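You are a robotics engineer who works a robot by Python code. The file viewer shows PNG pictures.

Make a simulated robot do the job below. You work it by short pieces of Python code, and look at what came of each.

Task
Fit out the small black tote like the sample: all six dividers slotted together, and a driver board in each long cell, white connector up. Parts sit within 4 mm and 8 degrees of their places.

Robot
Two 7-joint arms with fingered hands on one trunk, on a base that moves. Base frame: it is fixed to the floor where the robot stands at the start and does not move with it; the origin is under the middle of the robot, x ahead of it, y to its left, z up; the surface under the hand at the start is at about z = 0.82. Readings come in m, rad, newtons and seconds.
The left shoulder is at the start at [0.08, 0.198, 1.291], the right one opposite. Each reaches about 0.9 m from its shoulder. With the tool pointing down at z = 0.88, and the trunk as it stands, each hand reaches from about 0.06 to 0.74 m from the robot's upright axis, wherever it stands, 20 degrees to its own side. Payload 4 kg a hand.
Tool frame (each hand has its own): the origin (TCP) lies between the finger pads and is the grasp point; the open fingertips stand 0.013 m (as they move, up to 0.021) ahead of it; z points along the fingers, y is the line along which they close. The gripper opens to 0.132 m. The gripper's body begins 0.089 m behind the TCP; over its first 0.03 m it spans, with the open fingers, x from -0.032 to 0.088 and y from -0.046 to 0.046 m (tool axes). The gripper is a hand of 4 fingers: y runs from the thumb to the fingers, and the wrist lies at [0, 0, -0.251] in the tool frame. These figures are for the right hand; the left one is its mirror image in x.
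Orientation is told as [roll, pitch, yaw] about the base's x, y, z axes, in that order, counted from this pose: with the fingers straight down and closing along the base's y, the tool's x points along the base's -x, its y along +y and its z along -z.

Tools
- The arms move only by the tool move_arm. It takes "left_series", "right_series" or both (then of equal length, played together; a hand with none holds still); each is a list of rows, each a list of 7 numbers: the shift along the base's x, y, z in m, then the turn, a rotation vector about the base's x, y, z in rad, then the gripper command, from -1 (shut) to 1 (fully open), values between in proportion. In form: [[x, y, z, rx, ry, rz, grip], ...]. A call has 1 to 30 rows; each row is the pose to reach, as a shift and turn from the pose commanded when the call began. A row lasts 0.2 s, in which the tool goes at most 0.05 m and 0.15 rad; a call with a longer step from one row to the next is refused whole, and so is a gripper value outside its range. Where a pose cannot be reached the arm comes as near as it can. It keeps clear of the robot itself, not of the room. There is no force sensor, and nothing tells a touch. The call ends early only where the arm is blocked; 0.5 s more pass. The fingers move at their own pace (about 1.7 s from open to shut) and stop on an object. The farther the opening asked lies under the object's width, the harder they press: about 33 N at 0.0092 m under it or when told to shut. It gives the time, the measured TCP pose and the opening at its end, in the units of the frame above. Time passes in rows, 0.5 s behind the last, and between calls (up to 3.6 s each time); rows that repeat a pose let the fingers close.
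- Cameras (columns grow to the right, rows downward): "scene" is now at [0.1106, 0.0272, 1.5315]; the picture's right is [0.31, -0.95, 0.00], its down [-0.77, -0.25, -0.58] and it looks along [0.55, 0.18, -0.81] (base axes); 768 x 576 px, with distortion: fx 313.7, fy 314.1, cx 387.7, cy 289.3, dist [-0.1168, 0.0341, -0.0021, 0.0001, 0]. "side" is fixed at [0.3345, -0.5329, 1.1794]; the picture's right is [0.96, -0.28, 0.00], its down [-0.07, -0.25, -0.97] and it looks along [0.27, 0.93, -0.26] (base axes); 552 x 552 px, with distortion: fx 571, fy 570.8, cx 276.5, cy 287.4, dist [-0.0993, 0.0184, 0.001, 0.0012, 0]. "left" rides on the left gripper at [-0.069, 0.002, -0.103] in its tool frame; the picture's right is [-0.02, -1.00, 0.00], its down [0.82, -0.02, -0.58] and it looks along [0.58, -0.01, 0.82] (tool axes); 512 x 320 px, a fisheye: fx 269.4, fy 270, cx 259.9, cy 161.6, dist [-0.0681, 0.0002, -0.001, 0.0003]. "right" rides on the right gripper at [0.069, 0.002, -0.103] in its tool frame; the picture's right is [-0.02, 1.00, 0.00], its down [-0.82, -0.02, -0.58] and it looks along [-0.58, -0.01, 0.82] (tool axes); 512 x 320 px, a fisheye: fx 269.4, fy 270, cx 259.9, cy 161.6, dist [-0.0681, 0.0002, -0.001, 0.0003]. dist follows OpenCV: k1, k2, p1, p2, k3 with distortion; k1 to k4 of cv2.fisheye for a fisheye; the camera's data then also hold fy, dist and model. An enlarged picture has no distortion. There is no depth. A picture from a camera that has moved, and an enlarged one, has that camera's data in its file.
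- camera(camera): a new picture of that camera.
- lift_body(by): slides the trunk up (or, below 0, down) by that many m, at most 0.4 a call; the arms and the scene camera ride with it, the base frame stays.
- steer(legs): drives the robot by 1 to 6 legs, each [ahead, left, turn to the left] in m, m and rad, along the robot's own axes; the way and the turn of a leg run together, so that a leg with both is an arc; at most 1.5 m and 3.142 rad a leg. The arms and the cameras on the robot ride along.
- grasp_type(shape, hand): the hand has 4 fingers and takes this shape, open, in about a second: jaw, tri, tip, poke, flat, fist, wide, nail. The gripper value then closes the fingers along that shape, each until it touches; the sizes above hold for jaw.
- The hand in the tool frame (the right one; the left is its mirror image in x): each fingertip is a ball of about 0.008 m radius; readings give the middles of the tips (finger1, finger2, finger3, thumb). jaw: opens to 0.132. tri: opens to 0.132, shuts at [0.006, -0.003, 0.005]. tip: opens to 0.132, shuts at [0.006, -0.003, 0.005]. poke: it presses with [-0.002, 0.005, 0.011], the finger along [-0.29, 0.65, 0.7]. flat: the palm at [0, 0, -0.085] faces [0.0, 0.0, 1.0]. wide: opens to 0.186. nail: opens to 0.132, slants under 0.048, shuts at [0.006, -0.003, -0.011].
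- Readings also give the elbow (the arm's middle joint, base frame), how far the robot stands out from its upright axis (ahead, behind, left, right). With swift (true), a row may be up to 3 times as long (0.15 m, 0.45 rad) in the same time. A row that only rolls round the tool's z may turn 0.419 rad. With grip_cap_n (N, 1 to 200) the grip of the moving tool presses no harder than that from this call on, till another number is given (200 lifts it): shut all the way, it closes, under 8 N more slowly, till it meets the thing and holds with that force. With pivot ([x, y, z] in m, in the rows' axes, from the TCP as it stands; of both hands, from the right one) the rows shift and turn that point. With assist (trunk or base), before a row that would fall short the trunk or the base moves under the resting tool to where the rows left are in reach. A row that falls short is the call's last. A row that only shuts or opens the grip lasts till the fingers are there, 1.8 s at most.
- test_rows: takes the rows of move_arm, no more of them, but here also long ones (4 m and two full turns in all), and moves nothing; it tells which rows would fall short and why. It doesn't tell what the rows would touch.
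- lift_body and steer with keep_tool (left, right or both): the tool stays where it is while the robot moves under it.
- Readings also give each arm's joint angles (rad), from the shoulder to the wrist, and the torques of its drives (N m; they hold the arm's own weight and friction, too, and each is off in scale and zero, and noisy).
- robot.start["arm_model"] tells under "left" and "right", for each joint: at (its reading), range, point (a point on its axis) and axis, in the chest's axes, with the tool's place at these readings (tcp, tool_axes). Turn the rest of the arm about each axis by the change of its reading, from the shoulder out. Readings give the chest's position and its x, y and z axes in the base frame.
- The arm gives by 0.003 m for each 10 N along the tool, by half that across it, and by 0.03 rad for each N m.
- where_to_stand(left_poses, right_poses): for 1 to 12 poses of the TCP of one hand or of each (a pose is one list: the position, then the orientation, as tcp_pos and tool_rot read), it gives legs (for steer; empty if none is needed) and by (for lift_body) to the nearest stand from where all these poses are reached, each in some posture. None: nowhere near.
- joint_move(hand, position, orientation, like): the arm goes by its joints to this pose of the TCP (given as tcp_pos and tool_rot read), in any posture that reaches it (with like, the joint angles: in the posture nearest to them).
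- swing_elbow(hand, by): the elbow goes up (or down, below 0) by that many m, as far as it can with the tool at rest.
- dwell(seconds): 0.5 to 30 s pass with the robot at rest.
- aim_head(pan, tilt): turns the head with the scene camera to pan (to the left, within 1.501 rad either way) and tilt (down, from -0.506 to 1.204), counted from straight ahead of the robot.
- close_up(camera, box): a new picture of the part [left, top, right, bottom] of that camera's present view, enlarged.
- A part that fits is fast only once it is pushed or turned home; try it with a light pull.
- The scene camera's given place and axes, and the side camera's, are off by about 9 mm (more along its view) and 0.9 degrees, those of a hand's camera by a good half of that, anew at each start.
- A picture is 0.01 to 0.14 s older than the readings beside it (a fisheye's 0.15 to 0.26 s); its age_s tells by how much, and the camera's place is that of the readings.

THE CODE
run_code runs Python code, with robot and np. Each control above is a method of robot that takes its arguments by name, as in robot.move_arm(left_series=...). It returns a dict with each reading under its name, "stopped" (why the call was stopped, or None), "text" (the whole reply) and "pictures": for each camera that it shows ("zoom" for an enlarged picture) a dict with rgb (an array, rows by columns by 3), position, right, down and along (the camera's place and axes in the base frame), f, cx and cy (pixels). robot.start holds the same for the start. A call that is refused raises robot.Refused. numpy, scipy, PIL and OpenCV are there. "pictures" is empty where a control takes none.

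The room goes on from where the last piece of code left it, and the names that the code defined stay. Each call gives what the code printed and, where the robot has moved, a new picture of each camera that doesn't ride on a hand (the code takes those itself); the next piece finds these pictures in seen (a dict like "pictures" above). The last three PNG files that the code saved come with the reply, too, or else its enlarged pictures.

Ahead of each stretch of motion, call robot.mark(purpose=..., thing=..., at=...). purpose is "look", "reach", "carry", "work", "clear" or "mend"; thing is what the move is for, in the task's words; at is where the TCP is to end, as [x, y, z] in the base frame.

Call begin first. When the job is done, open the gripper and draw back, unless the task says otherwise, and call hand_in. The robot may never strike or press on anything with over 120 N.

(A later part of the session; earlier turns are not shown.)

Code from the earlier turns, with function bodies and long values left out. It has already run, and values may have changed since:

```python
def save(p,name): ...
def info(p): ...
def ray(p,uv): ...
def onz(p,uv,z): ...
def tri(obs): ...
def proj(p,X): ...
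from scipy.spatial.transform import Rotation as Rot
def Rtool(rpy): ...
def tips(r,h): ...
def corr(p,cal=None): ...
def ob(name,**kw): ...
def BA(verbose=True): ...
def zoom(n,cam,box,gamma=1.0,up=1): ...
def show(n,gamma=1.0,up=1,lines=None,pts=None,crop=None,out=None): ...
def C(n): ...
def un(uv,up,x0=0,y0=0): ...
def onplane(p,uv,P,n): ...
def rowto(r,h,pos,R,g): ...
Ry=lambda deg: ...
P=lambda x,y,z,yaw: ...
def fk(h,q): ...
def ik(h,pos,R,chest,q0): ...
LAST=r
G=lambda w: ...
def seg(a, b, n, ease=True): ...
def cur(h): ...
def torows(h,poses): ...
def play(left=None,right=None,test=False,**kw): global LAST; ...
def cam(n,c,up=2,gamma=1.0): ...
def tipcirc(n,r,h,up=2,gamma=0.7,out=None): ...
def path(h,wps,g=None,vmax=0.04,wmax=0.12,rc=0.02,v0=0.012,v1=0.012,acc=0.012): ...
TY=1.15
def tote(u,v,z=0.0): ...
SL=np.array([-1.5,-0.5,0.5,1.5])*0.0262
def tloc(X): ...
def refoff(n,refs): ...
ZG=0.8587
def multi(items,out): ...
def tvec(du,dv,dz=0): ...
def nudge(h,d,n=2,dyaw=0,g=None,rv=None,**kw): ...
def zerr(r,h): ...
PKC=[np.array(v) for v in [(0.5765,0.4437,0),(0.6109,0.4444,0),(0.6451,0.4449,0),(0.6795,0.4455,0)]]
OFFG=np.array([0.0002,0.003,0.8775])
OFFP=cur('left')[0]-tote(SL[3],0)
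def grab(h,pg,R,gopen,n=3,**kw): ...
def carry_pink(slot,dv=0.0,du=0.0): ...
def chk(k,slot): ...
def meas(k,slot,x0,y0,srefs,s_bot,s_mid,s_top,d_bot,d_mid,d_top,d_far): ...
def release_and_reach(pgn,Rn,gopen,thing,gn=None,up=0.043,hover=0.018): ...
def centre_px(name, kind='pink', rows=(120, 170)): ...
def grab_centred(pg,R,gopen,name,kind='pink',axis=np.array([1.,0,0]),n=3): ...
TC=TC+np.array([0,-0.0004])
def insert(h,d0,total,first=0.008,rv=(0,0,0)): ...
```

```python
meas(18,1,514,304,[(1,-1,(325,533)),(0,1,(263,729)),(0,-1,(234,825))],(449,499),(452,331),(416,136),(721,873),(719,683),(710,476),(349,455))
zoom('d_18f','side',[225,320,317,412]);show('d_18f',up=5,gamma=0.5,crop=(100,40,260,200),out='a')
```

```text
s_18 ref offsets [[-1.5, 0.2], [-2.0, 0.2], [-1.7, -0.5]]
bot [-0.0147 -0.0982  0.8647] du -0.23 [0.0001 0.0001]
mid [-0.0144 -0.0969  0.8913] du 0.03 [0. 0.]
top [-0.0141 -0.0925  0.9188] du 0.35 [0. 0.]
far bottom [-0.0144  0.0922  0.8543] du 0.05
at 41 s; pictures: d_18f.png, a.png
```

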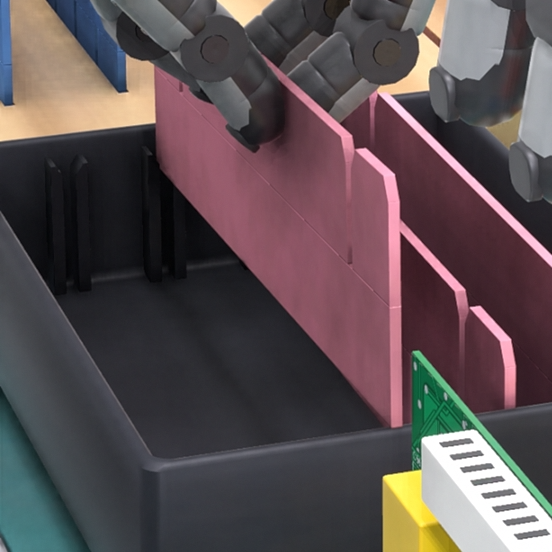

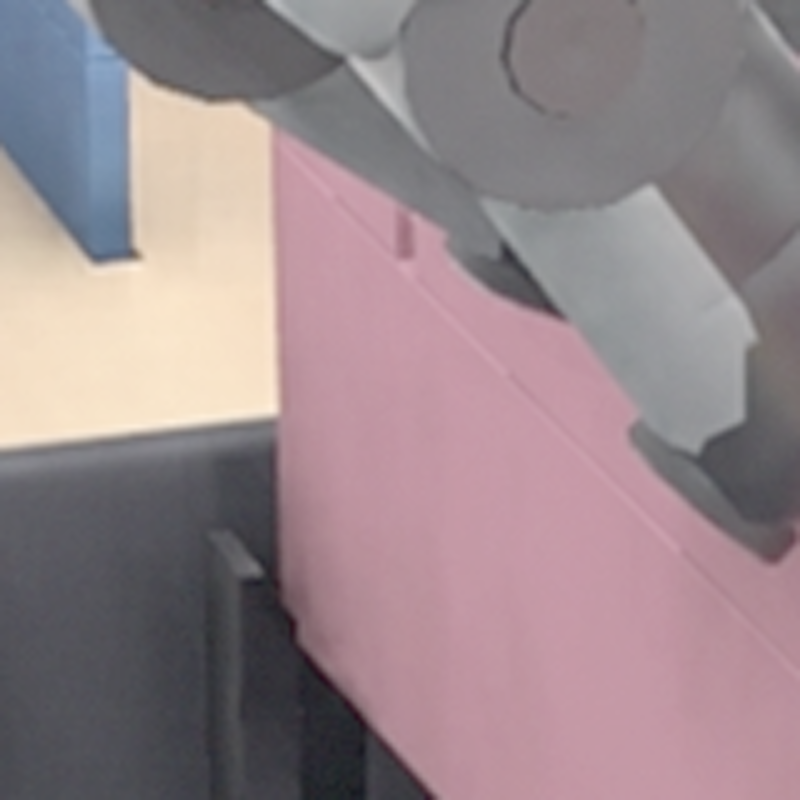

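```python
p,R,g=cur('left');R2=Rot.from_rotvec([0.015,0,0]).as_matrix()@R
robot.mark(purpose='mend',thing='pink divider',at=[float(v) for v in p+tvec(0,0.002,0.0065)])
r=play([(p+[0,0,0.005],R,g),(p+tvec(0,0.002,0.0065),R2,g)]);chk(19,1)
```

```text
left tcp [0.5314, 0.187, 0.917] rot [0.009, 0.005, -1.559] err mm [-2.4 -3.5  2. ] mrad [-5.9  3.1 -3.2] open 0.0 
  tips [[-0.0181, 0.0058, 0.0049], [0.0184, 0.0069, 0.0037], [0.0178, -0.0053, 0.0037], [-0.0197, -0.0055, 0.0039]] 
  q [-0.035, -0.621, 1.532, 1.091, 1.098, -2.649, 1.148] tq [0.83, 6.49, 12.49, 5.94, -0.36, -0.44, 0.05]
t 42.2 stopped None chest [0.1006, 0.0005, 1.2841] pics []
crop 514 304 246
at 42 s; pictures: scene, side, a.png, b.png, c.png
```

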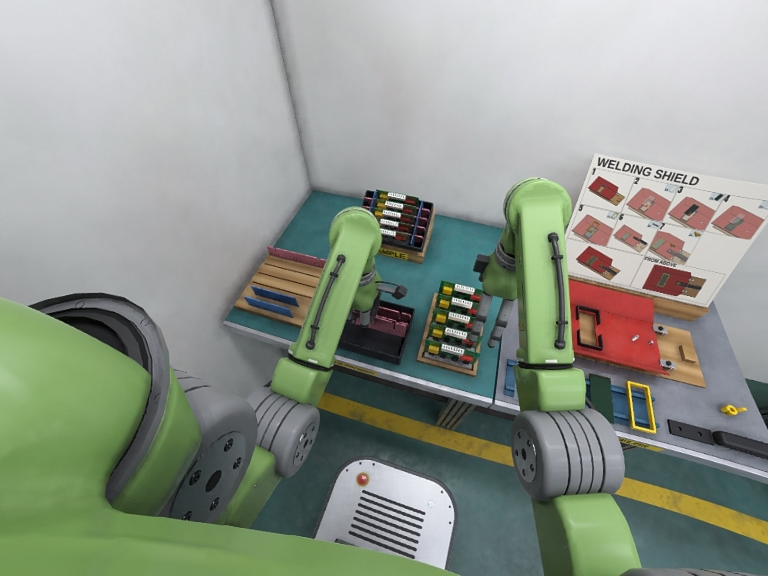

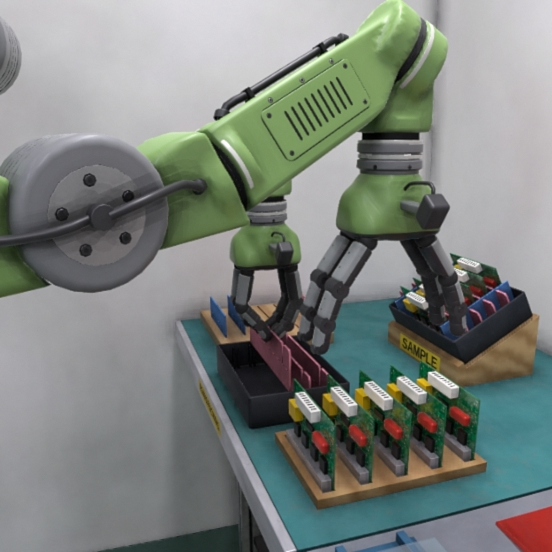

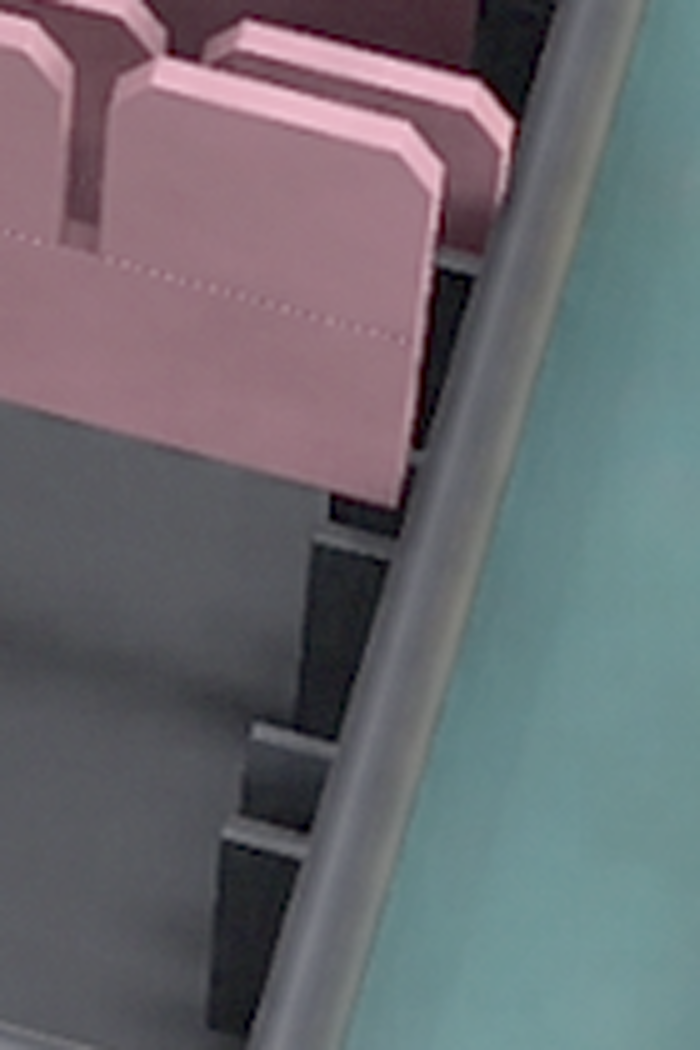

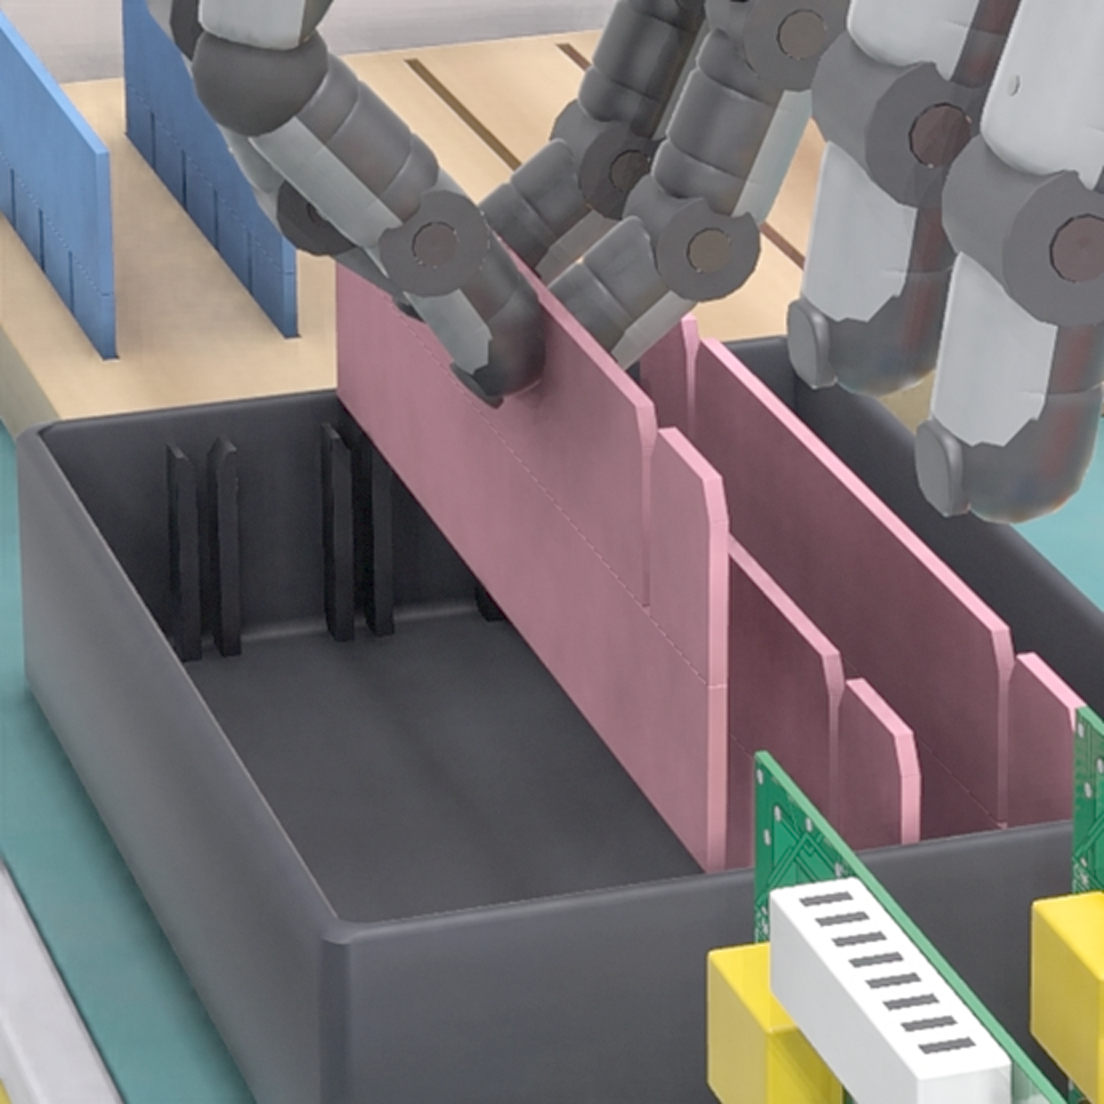

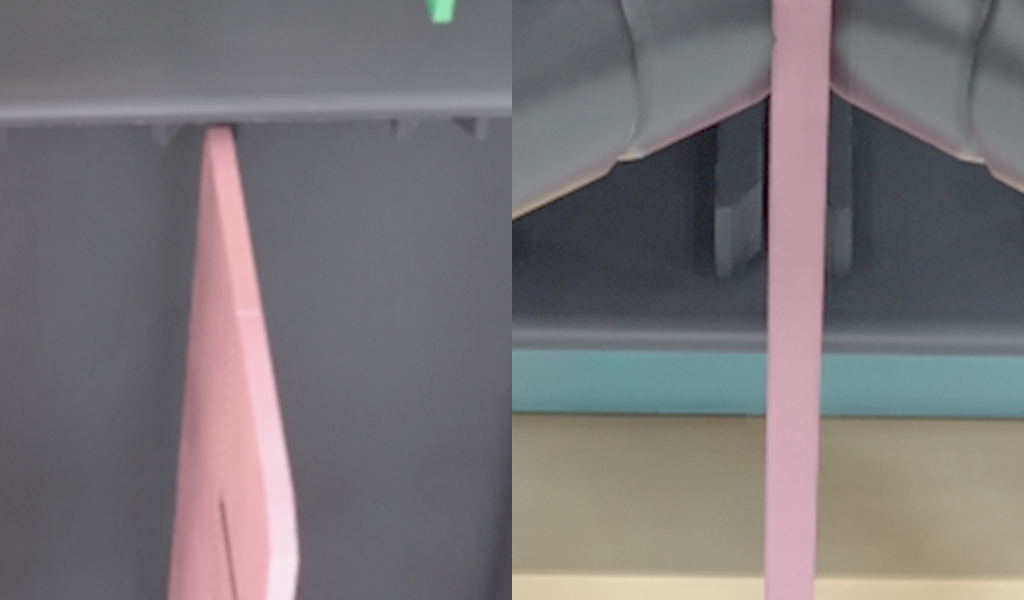

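```python
meas(19,1,514,304,[(1,-1,(313,535)),(0,1,(252,729)),(0,-1,(223,827))],(395,506),(414,342),(399,152),(706,872),(707,687),(702,481),(338,394))
zoom('d_19f','side',[225,320,317,412]);show('d_19f',up=5,gamma=0.5,crop=(100,40,260,200),out='a')
```

```text
s_19 ref offsets [[-2.3, 0.1], [-2.6, -0.3], [-2.3, -0.6]]
bot [-0.0157 -0.0951  0.8636] du -1.22 [0.0001 0.0001]
mid [-0.0154 -0.0951  0.8902] du -0.92 [0.0001 0.0001]
top [-0.0151 -0.0924  0.9182] du -0.68 [0.0001 0.0001]
far bottom [-0.0153  0.0954  0.8641] du -0.8
at 42 s; pictures: d_19f.png, a.png
```

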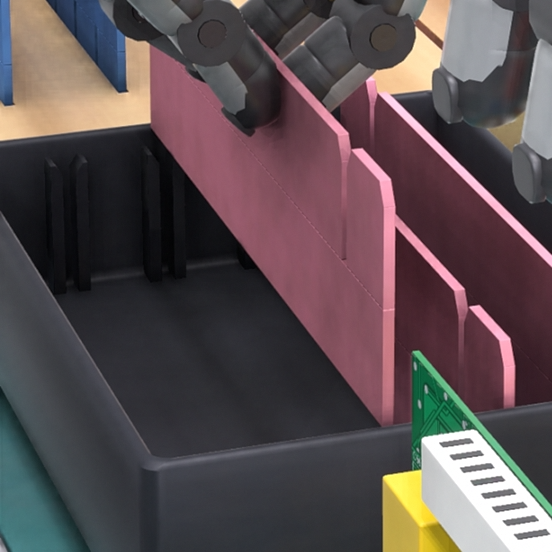

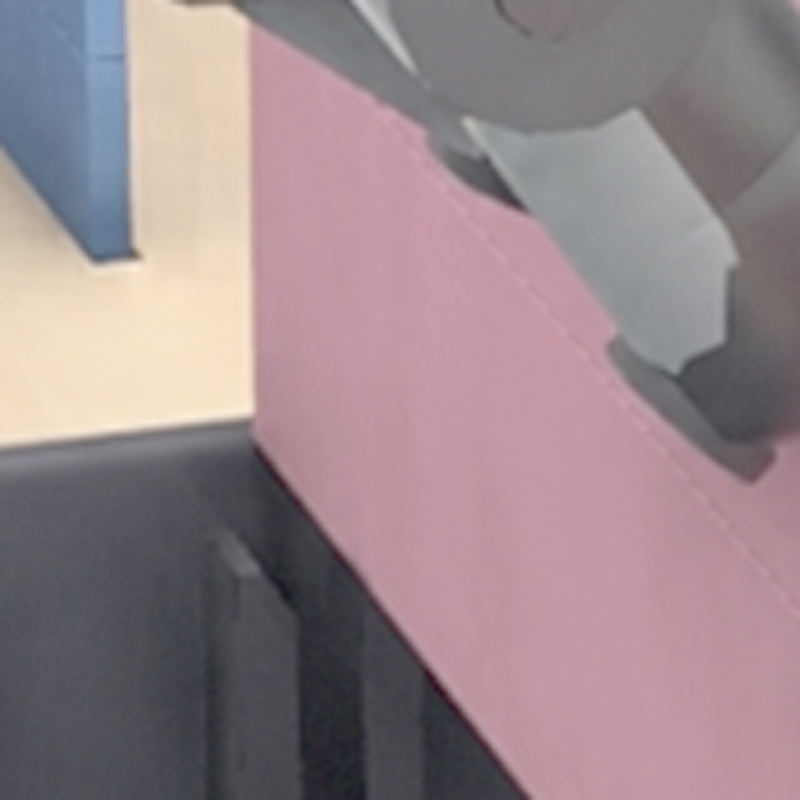

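```python
robot.mark(purpose='carry',thing='pink divider',at=[float(v) for v in cur('left')[0]+[0,0,-0.036]])
e0=zerr(LAST,'left');p,R,g=cur('left')
r=play([(p+tvec(0.0003,0,-0.003),R,g),(p+tvec(0.0007,-0.0008,-0.007),R,g)])
if zerr(r,'left')<e0+0.0018 and r['left_joint torques'][2]>11: r=nudge('left',tvec(0,-0.0003,-0.0285),n=5)
chk(20,1)
```

```text
left tcp [0.5313, 0.1874, 0.9097] rot [0.013, 0.008, -1.556] err mm [-3.2 -2.4  1.7] mrad [-2.8 -0.9 -0.2] open 0.0 
  tips [[-0.0181, 0.0058, 0.0049], [0.0184, 0.0069, 0.0037], [0.0178, -0.0053, 0.0037], [-0.0197, -0.0055, 0.0039]] 
  q [-0.035, -0.616, 1.496, 1.117, 1.072, -2.621, 1.126] tq [-0.36, 7.16, 12.75, 5.99, -0.19, -0.11, -0.04]
t 43.1 stopped None chest [0.1005, 0.0007, 1.2841] pics []
left tcp [0.5315, 0.1886, 0.8817] rot [0.013, 0.007, -1.556] err mm [-3.  -0.9  2.2] mrad [-3.8 -0.9 -0.2] open 0.0 
  tips [[-0.0181, 0.0058, 0.0049], [0.0184, 0.0069, 0.0037], [0.0178, -0.0053, 0.0037], [-0.0197, -0.0055, 0.0039]] 
  q [-0.033, -0.585, 1.377, 1.162, 0.998, -2.527, 1.049] tq [1.08, 6.32, 12.12, 6.38, -0.32, -0.11, 0.02]
t 44.3 stopped None chest [0.1006, 0.0005, 1.2841] pics []
crop 514 304 246
at 44 s; pictures: scene, side, a.png, b.png, c.png
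```

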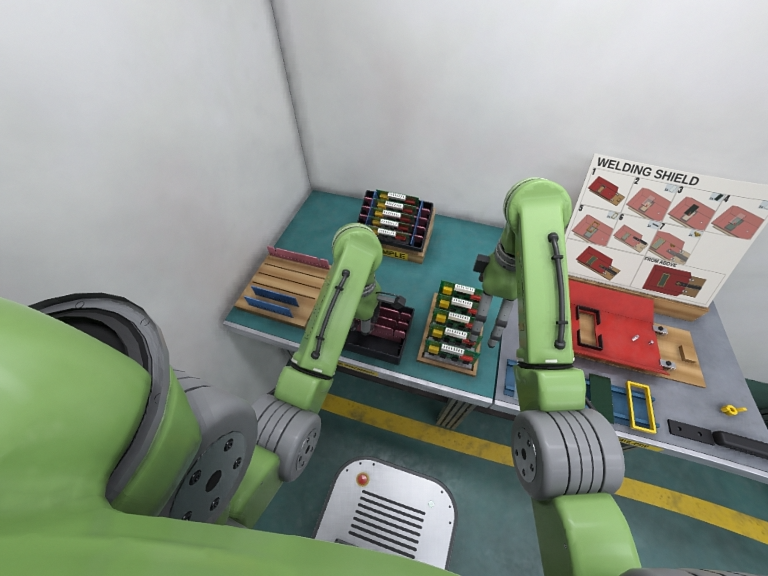

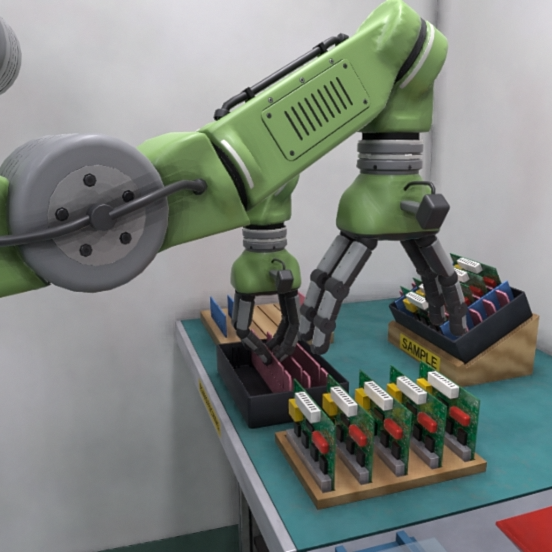

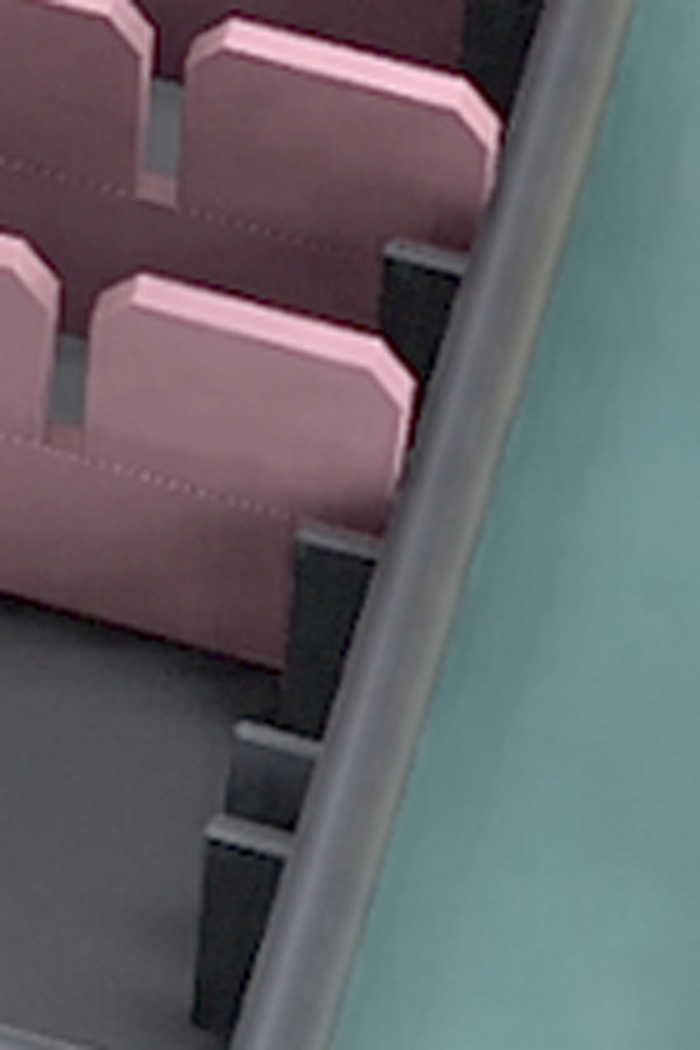

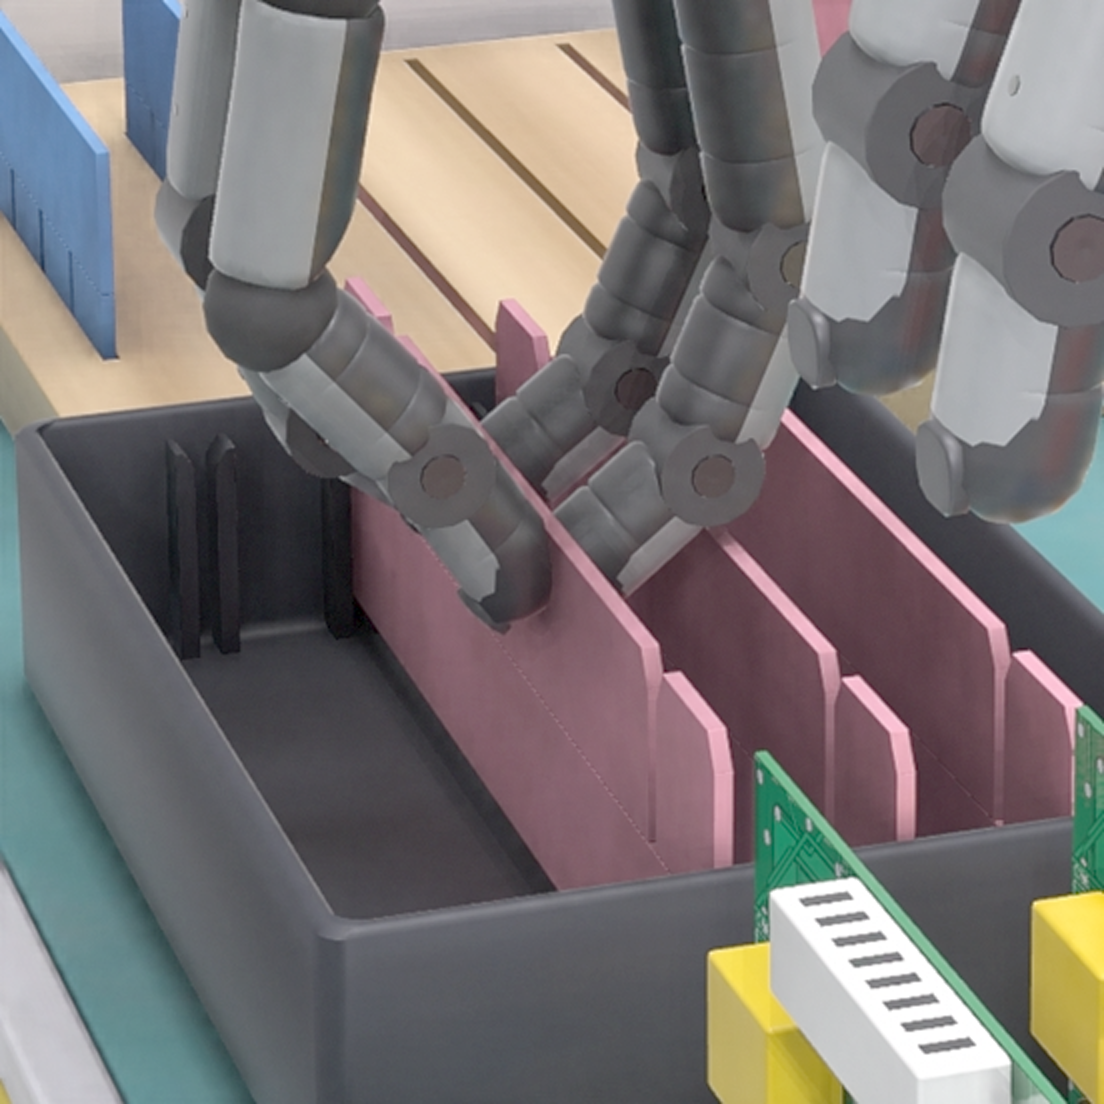

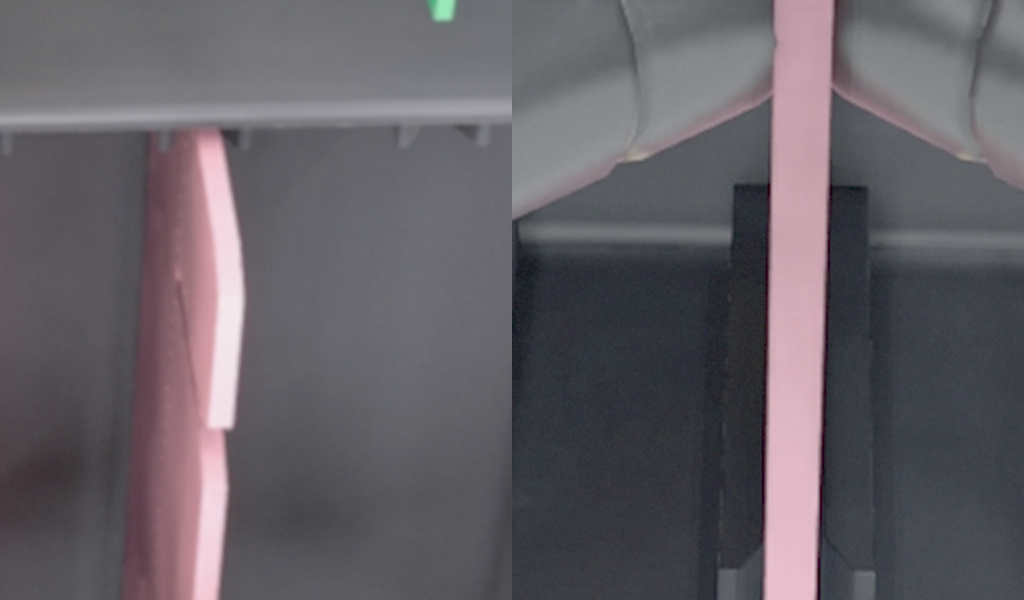

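```python
pg=PKC[3]+OFFG+[0.0,0,-0.0012]
r=release_and_reach(pg,Ry(-88.8),G(0.0095),'pink divider',hover=0.019)
zoom('l21z','left',[170,10,350,250],up=2,gamma=0.8);print(centre_px('l21z'));zoom('s_21','scene',[310,270,430,365],gamma=0.6);zoom('d_21','side',[215,300,330,415],up=2,gamma=0.6)
```

```text
left tcp [0.5314, 0.1885, 0.8817] rot [0.014, 0.01, -1.557] err mm [-3.1 -1.   2.2] mrad [-0.8 -1.9 -1.2] open 0.0093 
  tips [[-0.0181, 0.0118, 0.0054], [0.0174, 0.0116, 0.005], [0.0184, -0.0128, 0.0048], [-0.019, -0.0118, 0.0052]] 
  q [-0.037, -0.585, 1.377, 1.164, 0.995, -2.527, 1.051] tq [-0.18, 6.37, 12.05, 5.88, 0.09, 0.29, 0.03]
t 46.2 stopped None chest [0.1003, 0.0009, 1.2841] pics []
left tcp [0.6803, 0.4495, 0.8961] rot [-0.001, -0.003, -1.546] err mm [0.6 1.  0.8] mrad [-3.   0.9  3.9] open 0.0092 
  tips [[-0.0173, 0.0129, 0.0056], [0.0179, 0.013, 0.0047], [0.0184, -0.0128, 0.0048], [-0.019, -0.0118, 0.0052]] 
  q [0.464, 0.508, 0.731, 0.545, 0.803, -2.236, 0.358] tq [0.34, 16.05, 13.33, 6.23, 0.05, 0.11, 0.01]
t 48.9 stopped None chest [0.1022, 0.0015, 1.2873] pics []
[274.  272.5]
at 49 s; pictures: scene, side, l21z.png, s_21.png, d_21.png
```

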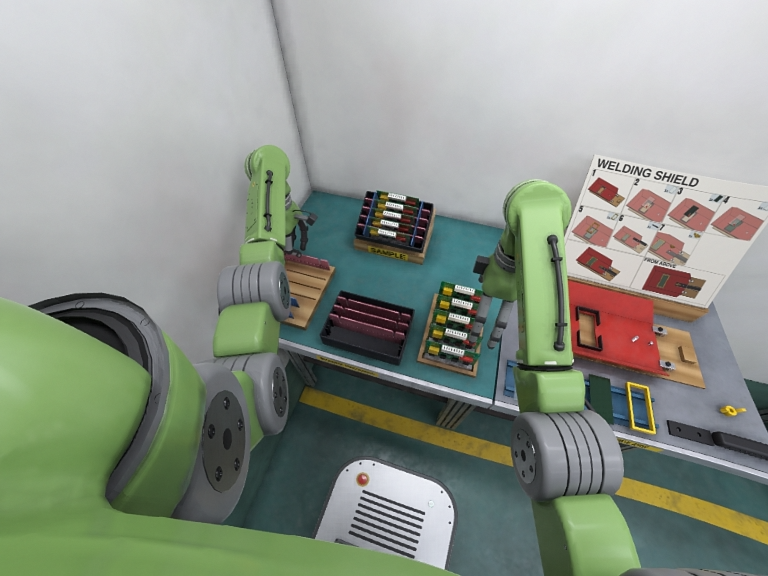

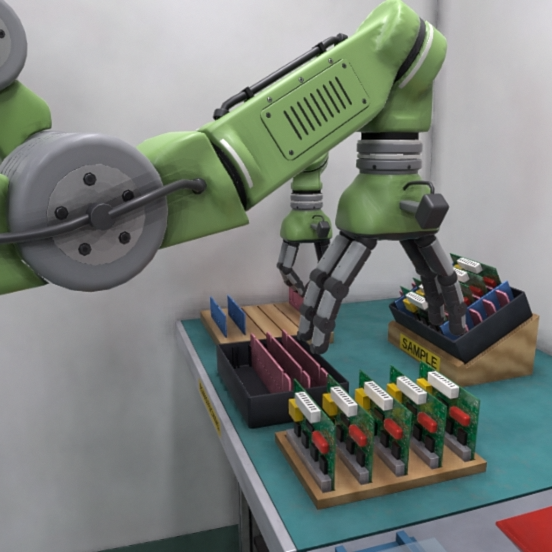

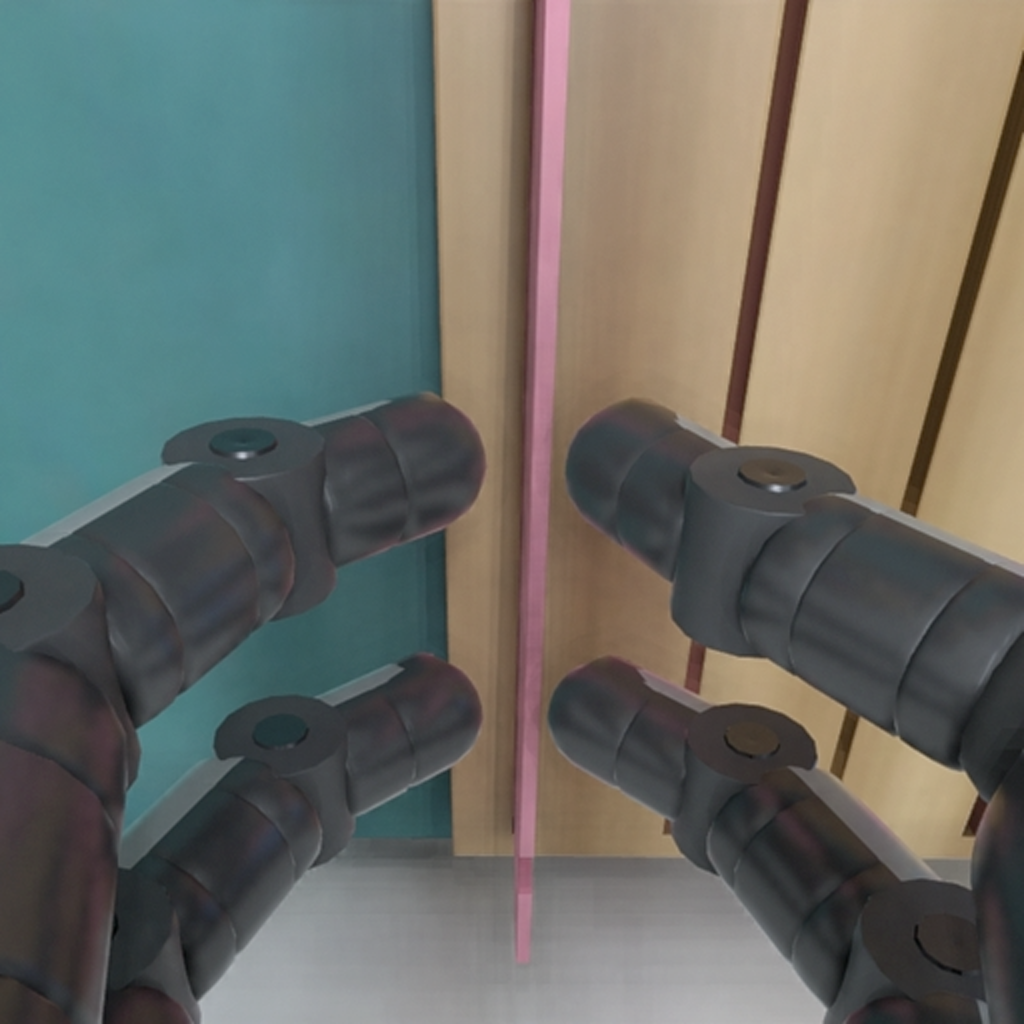

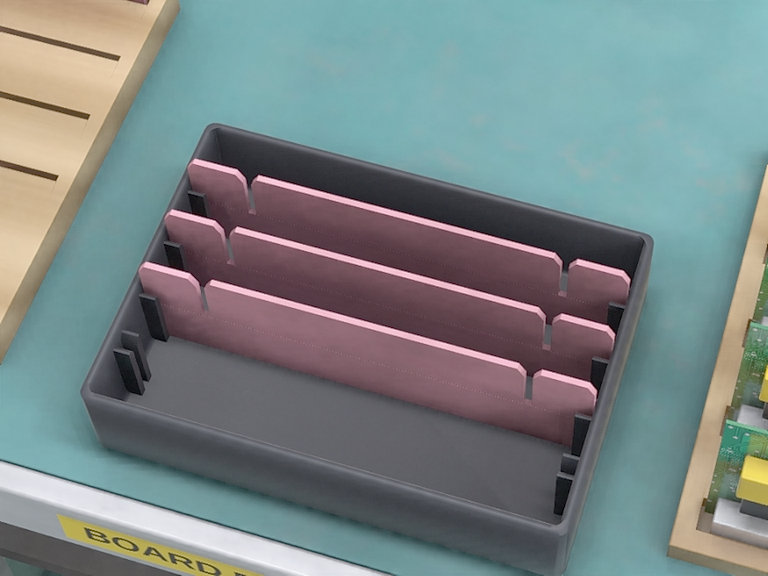

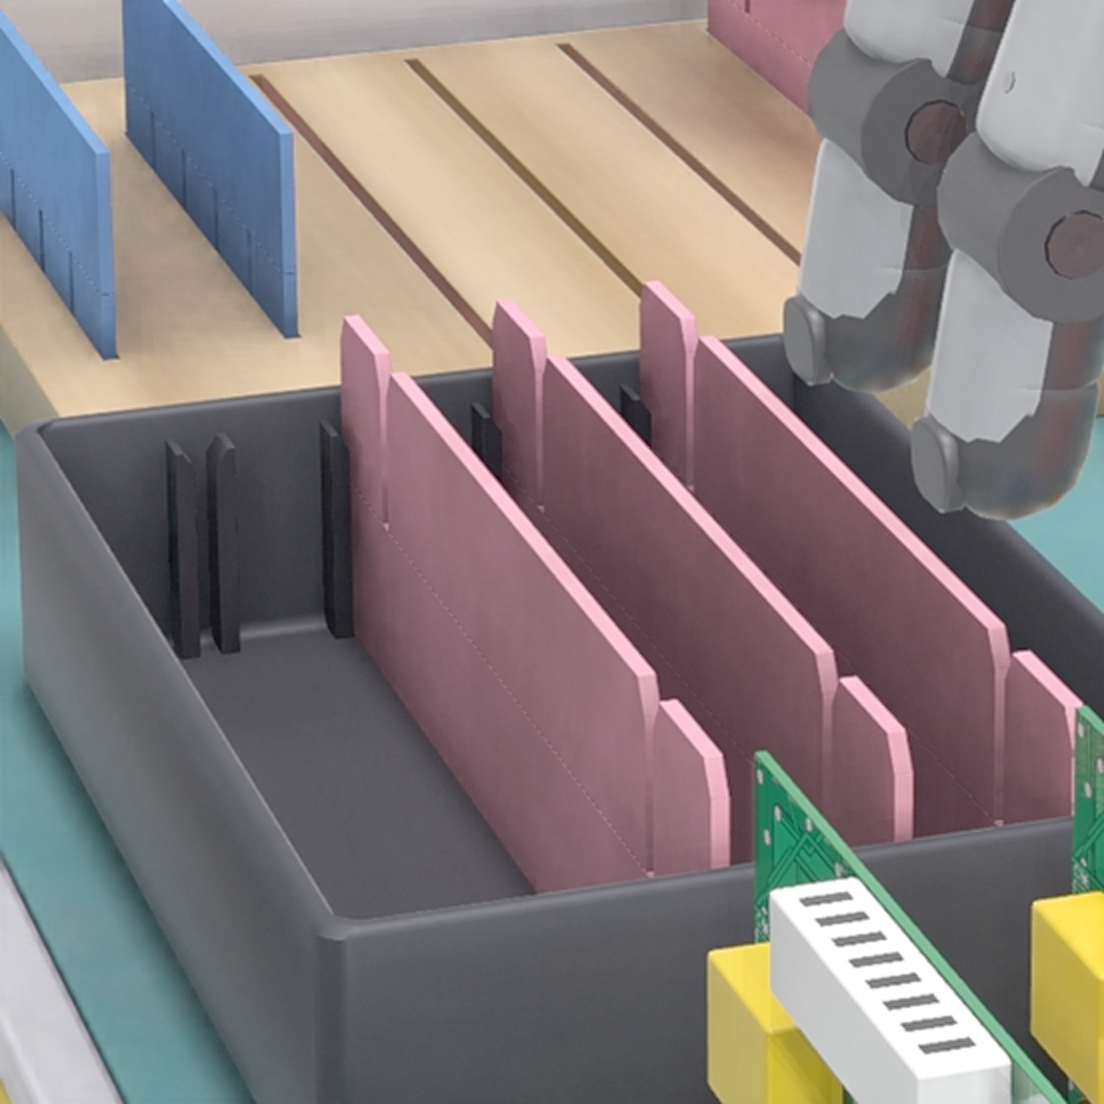

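```python
TC=TC+np.array([0,0.0013])
pg=cur('left')[0]+[-0.002,-0.0007,-0.019]
r=grab_centred(pg,Ry(-88.8),G(0.0095),'l22z')
if r is not None:
    pg,R,_=cur('left');tg=tote(SL[0],0)+OFFP+tvec(-0.0003,-0.002);Rt=Rot.from_rotvec([-0.03,-0.008,0]).as_matrix()@Ry(-90+TY-0.15)
    robot.mark(purpose='carry',thing='pink divider',at=[float(v) for v in tg])
    L=path('left',[(pg+[0,0,0.068],R),(tg+[0,0,0.074],Rt),(tg+[0,0,0.0475],Rt)],rc=0.02,v0=0.006,v1=0.005)
    r=play(L);chk(23,0)
```

```text
left tcp [0.6763, 0.4466, 0.8781] rot [0.001, -0.003, -1.546] err mm [-1.4 -1.2  1.8] mrad [-3.  -1.1  3.9] open 0.0092 
  tips [[-0.0173, 0.0129, 0.0056], [0.0179, 0.013, 0.0047], [0.0184, -0.0128, 0.0048], [-0.019, -0.0118, 0.0052]] 
  q [0.464, 0.478, 0.714, 0.571, 0.775, -2.192, 0.332] tq [-0.03, 15.48, 13.81, 6.31, 0.16, -0.1, 0.07]
t 50.5 stopped None chest [0.1024, 0.0018, 1.2873] pics []
offset mm -0.5813953488372093
left tcp [0.6763, 0.4464, 0.8777] rot [0.001, -0.003, -1.546] err mm [-1.4 -1.4  1.4] mrad [-3.  -1.1  3.9] open 0.0 
  tips [[-0.0181, 0.0057, 0.0046], [0.0176, 0.0063, 0.0043], [0.0182, -0.0064, 0.0051], [-0.0195, -0.0066, 0.0048]] 
  q [0.464, 0.478, 0.712, 0.569, 0.775, -2.192, 0.332] tq [0.26, 15.82, 13.36, 5.99, -0.02, -0.01, -0.03]
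t 51.4 stopped None chest [0.1024, 0.0017, 1.2873] pics []
left tcp [0.5064, 0.1869, 0.9237] rot [0.008, -0.032, -1.553] err mm [-1.8 -2.1  2.7] mrad [-1.9 -0.6  0.5] open 0.0 
  tips [[-0.0181, 0.0057, 0.0046], [0.0176, 0.0063, 0.0043], [0.018, -0.0055, 0.0043], [-0.0193, -0.0057, 0.0046]] 
  q [-0.007, -0.745, 1.571, 1.201, 1.194, -2.71, 1.197] tq [0.55, 5.34, 12.49, 6.06, 0.11, 0.13, -0.04]
t 55.2 stopped None chest [0.1015, 0.0003, 1.284] pics []
crop 501 361 256
at 55 s; pictures: scene, side, a.png, b.png, c.png
```

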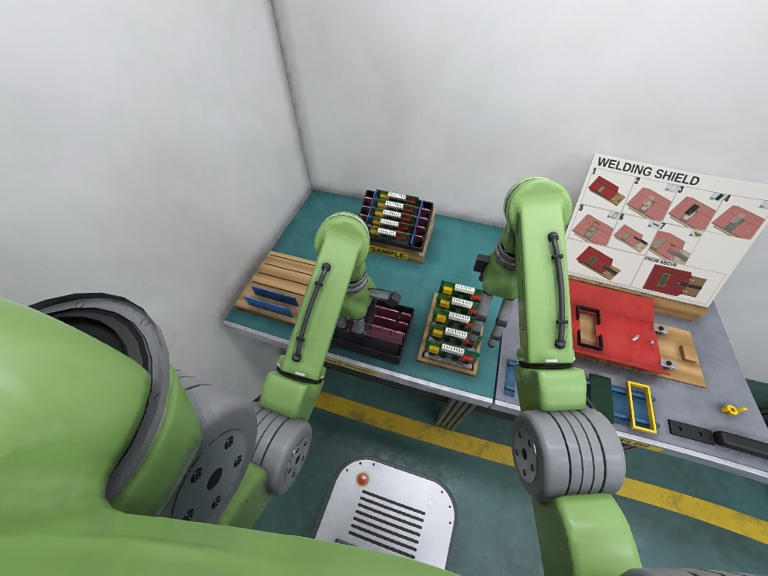

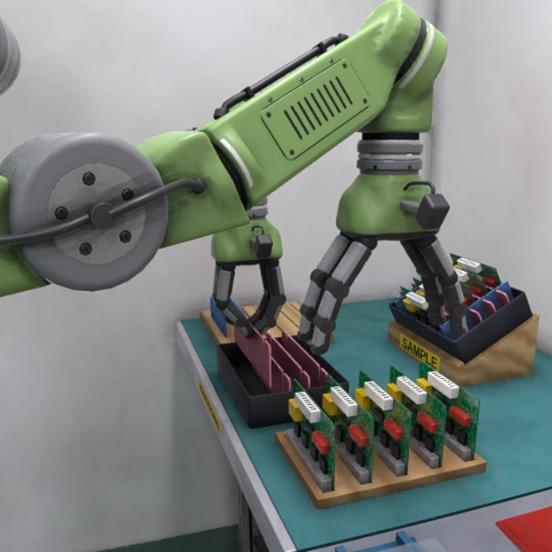

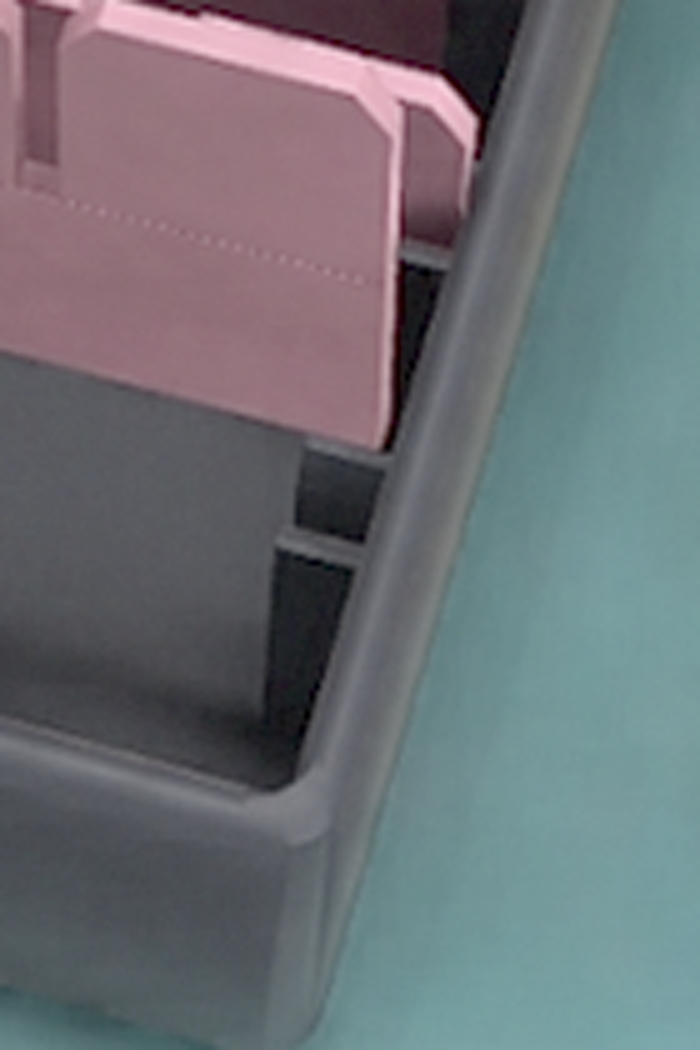

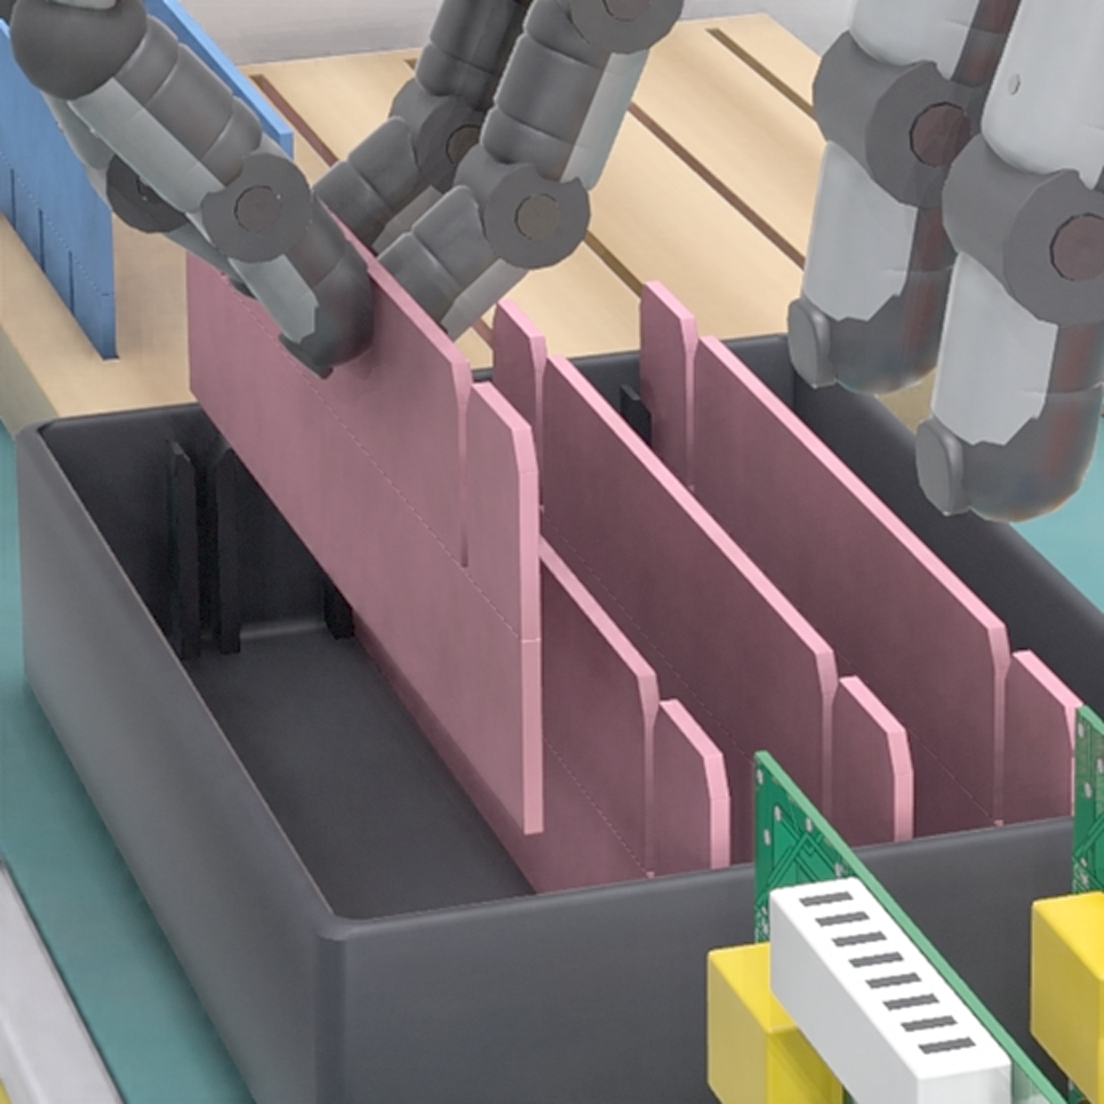

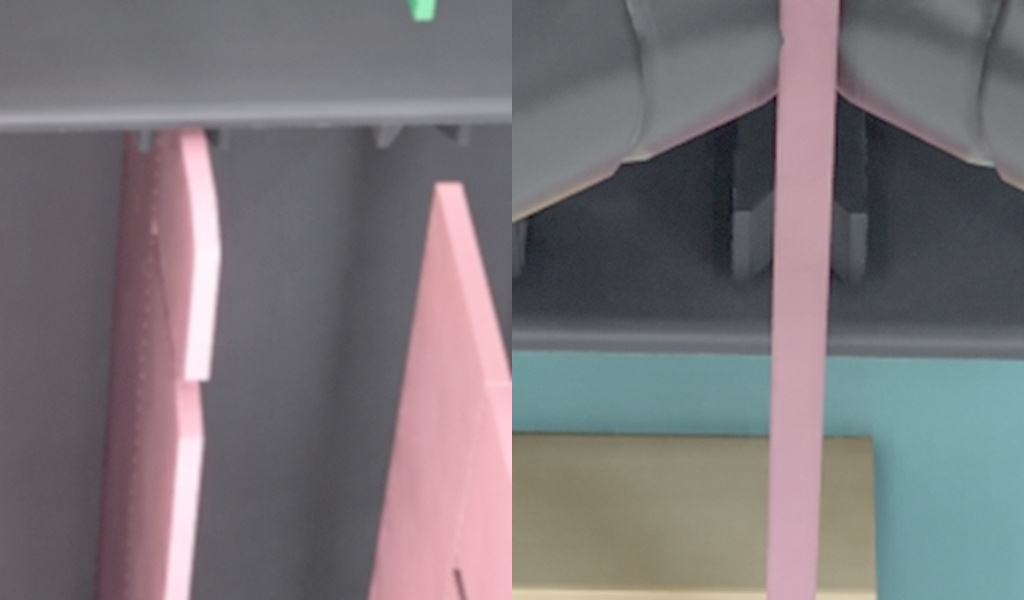

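```python
od=refoff('d_21',[(tote(SL[0]-.00435,.096,ZG),un((169,440),2)),(tote(SL[0]+.00435,.096,ZG),un((222,433),2)),(tote(SL[1]-.00435,.096,ZG),un((323,421),2)),(tote(SL[3]-.00435,.096,ZG),un((622,385),2))])
meas(23,0,501,361,[(0,-1,(276,538)),(0,1,(306,441))],(376,452),(382,284),(354,95),(524,834),(521,640),(513,431),(191,390))
```

```text
d_21 ref offsets [[0.0, -0.4], [0.8, -0.9], [0.0, -0.9], [-0.7, -1.3]]
s_23 ref offsets [[-2.4, 0.5], [-2.5, 1.0]]
bot [-0.0407 -0.0957  0.8723] du -0.06 [0. 0.]
mid [-0.0405 -0.0948  0.8995] du 0.19 [0.0001 0.0001]
top [-0.0403 -0.0915  0.9273] du 0.37 [0.0001 0.0001]
far bottom [-0.04    0.0948  0.8673] du 0.64
at 55 s; pictures: none, as the robot has not moved
```

```python
e0=zerr(LAST,'left');p,R,g=cur('left');Rx=lambda a:Rot.from_rotvec([a,0,0]).as_matrix()
r=play([(p+tvec(-0.0002,-0.0007,-0.001),R,g),(p+tvec(-0.0002,-0.0007,-0.005),R,g),(p+tvec(-0.0002,0.0011,-0.0055),R,g),(p+tvec(-0.0002,0.0008,-0.008),Rx(0.010)@R,g),(p+tvec(-0.0002,0.0002,-0.012),Rx(0.018)@R,g)])
if zerr(r,'left')<e0+0.0018 and r['left_joint torques'][2]>11: r=nudge('left',tvec(0,-0.0012,-0.0305),n=5,rv=[0.008,0,0])
chk(24,0)
```

```text
left tcp [0.5062, 0.1864, 0.9111] rot [0.01, -0.015, -1.554] err mm [-1.8 -2.8  2.1] mrad [-2.8 -2.3 -0.5] open 0.0 
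  tips [[-0.0181, 0.0057, 0.0046], [0.0176, 0.0063, 0.0043], [0.018, -0.0055, 0.0043], [-0.0193, -0.0057, 0.0046]] 
  q [-0.023, -0.728, 1.511, 1.234, 1.143, -2.676, 1.173] tq [0.12, 5.9, 11.79, 5.66, -0.2, -0.04, -0.02]
t 56.6 stopped None chest [0.1013, 0.0002, 1.284] pics []
left tcp [0.5059, 0.1879, 0.8814] rot [0.005, -0.006, -1.555] err mm [-2.1 -0.1  2.9] mrad [-1.9  2.9 -1.6] open 0.0 
  tips [[-0.0181, 0.0057, 0.0046], [0.0176, 0.0063, 0.0043], [0.018, -0.0055, 0.0043], [-0.0193, -0.0057, 0.0046]] 
  q [-0.031, -0.693, 1.391, 1.26, 1.028, -2.548, 1.072] tq [0.0, 5.12, 11.75, 6.08, 0.05, 0.15, -0.02]
t 58.0 stopped None chest [0.1006, 0.0007, 1.2849] pics []
crop 501 361 256
at 58 s; pictures: scene, side, a.png, b.png, c.png
```

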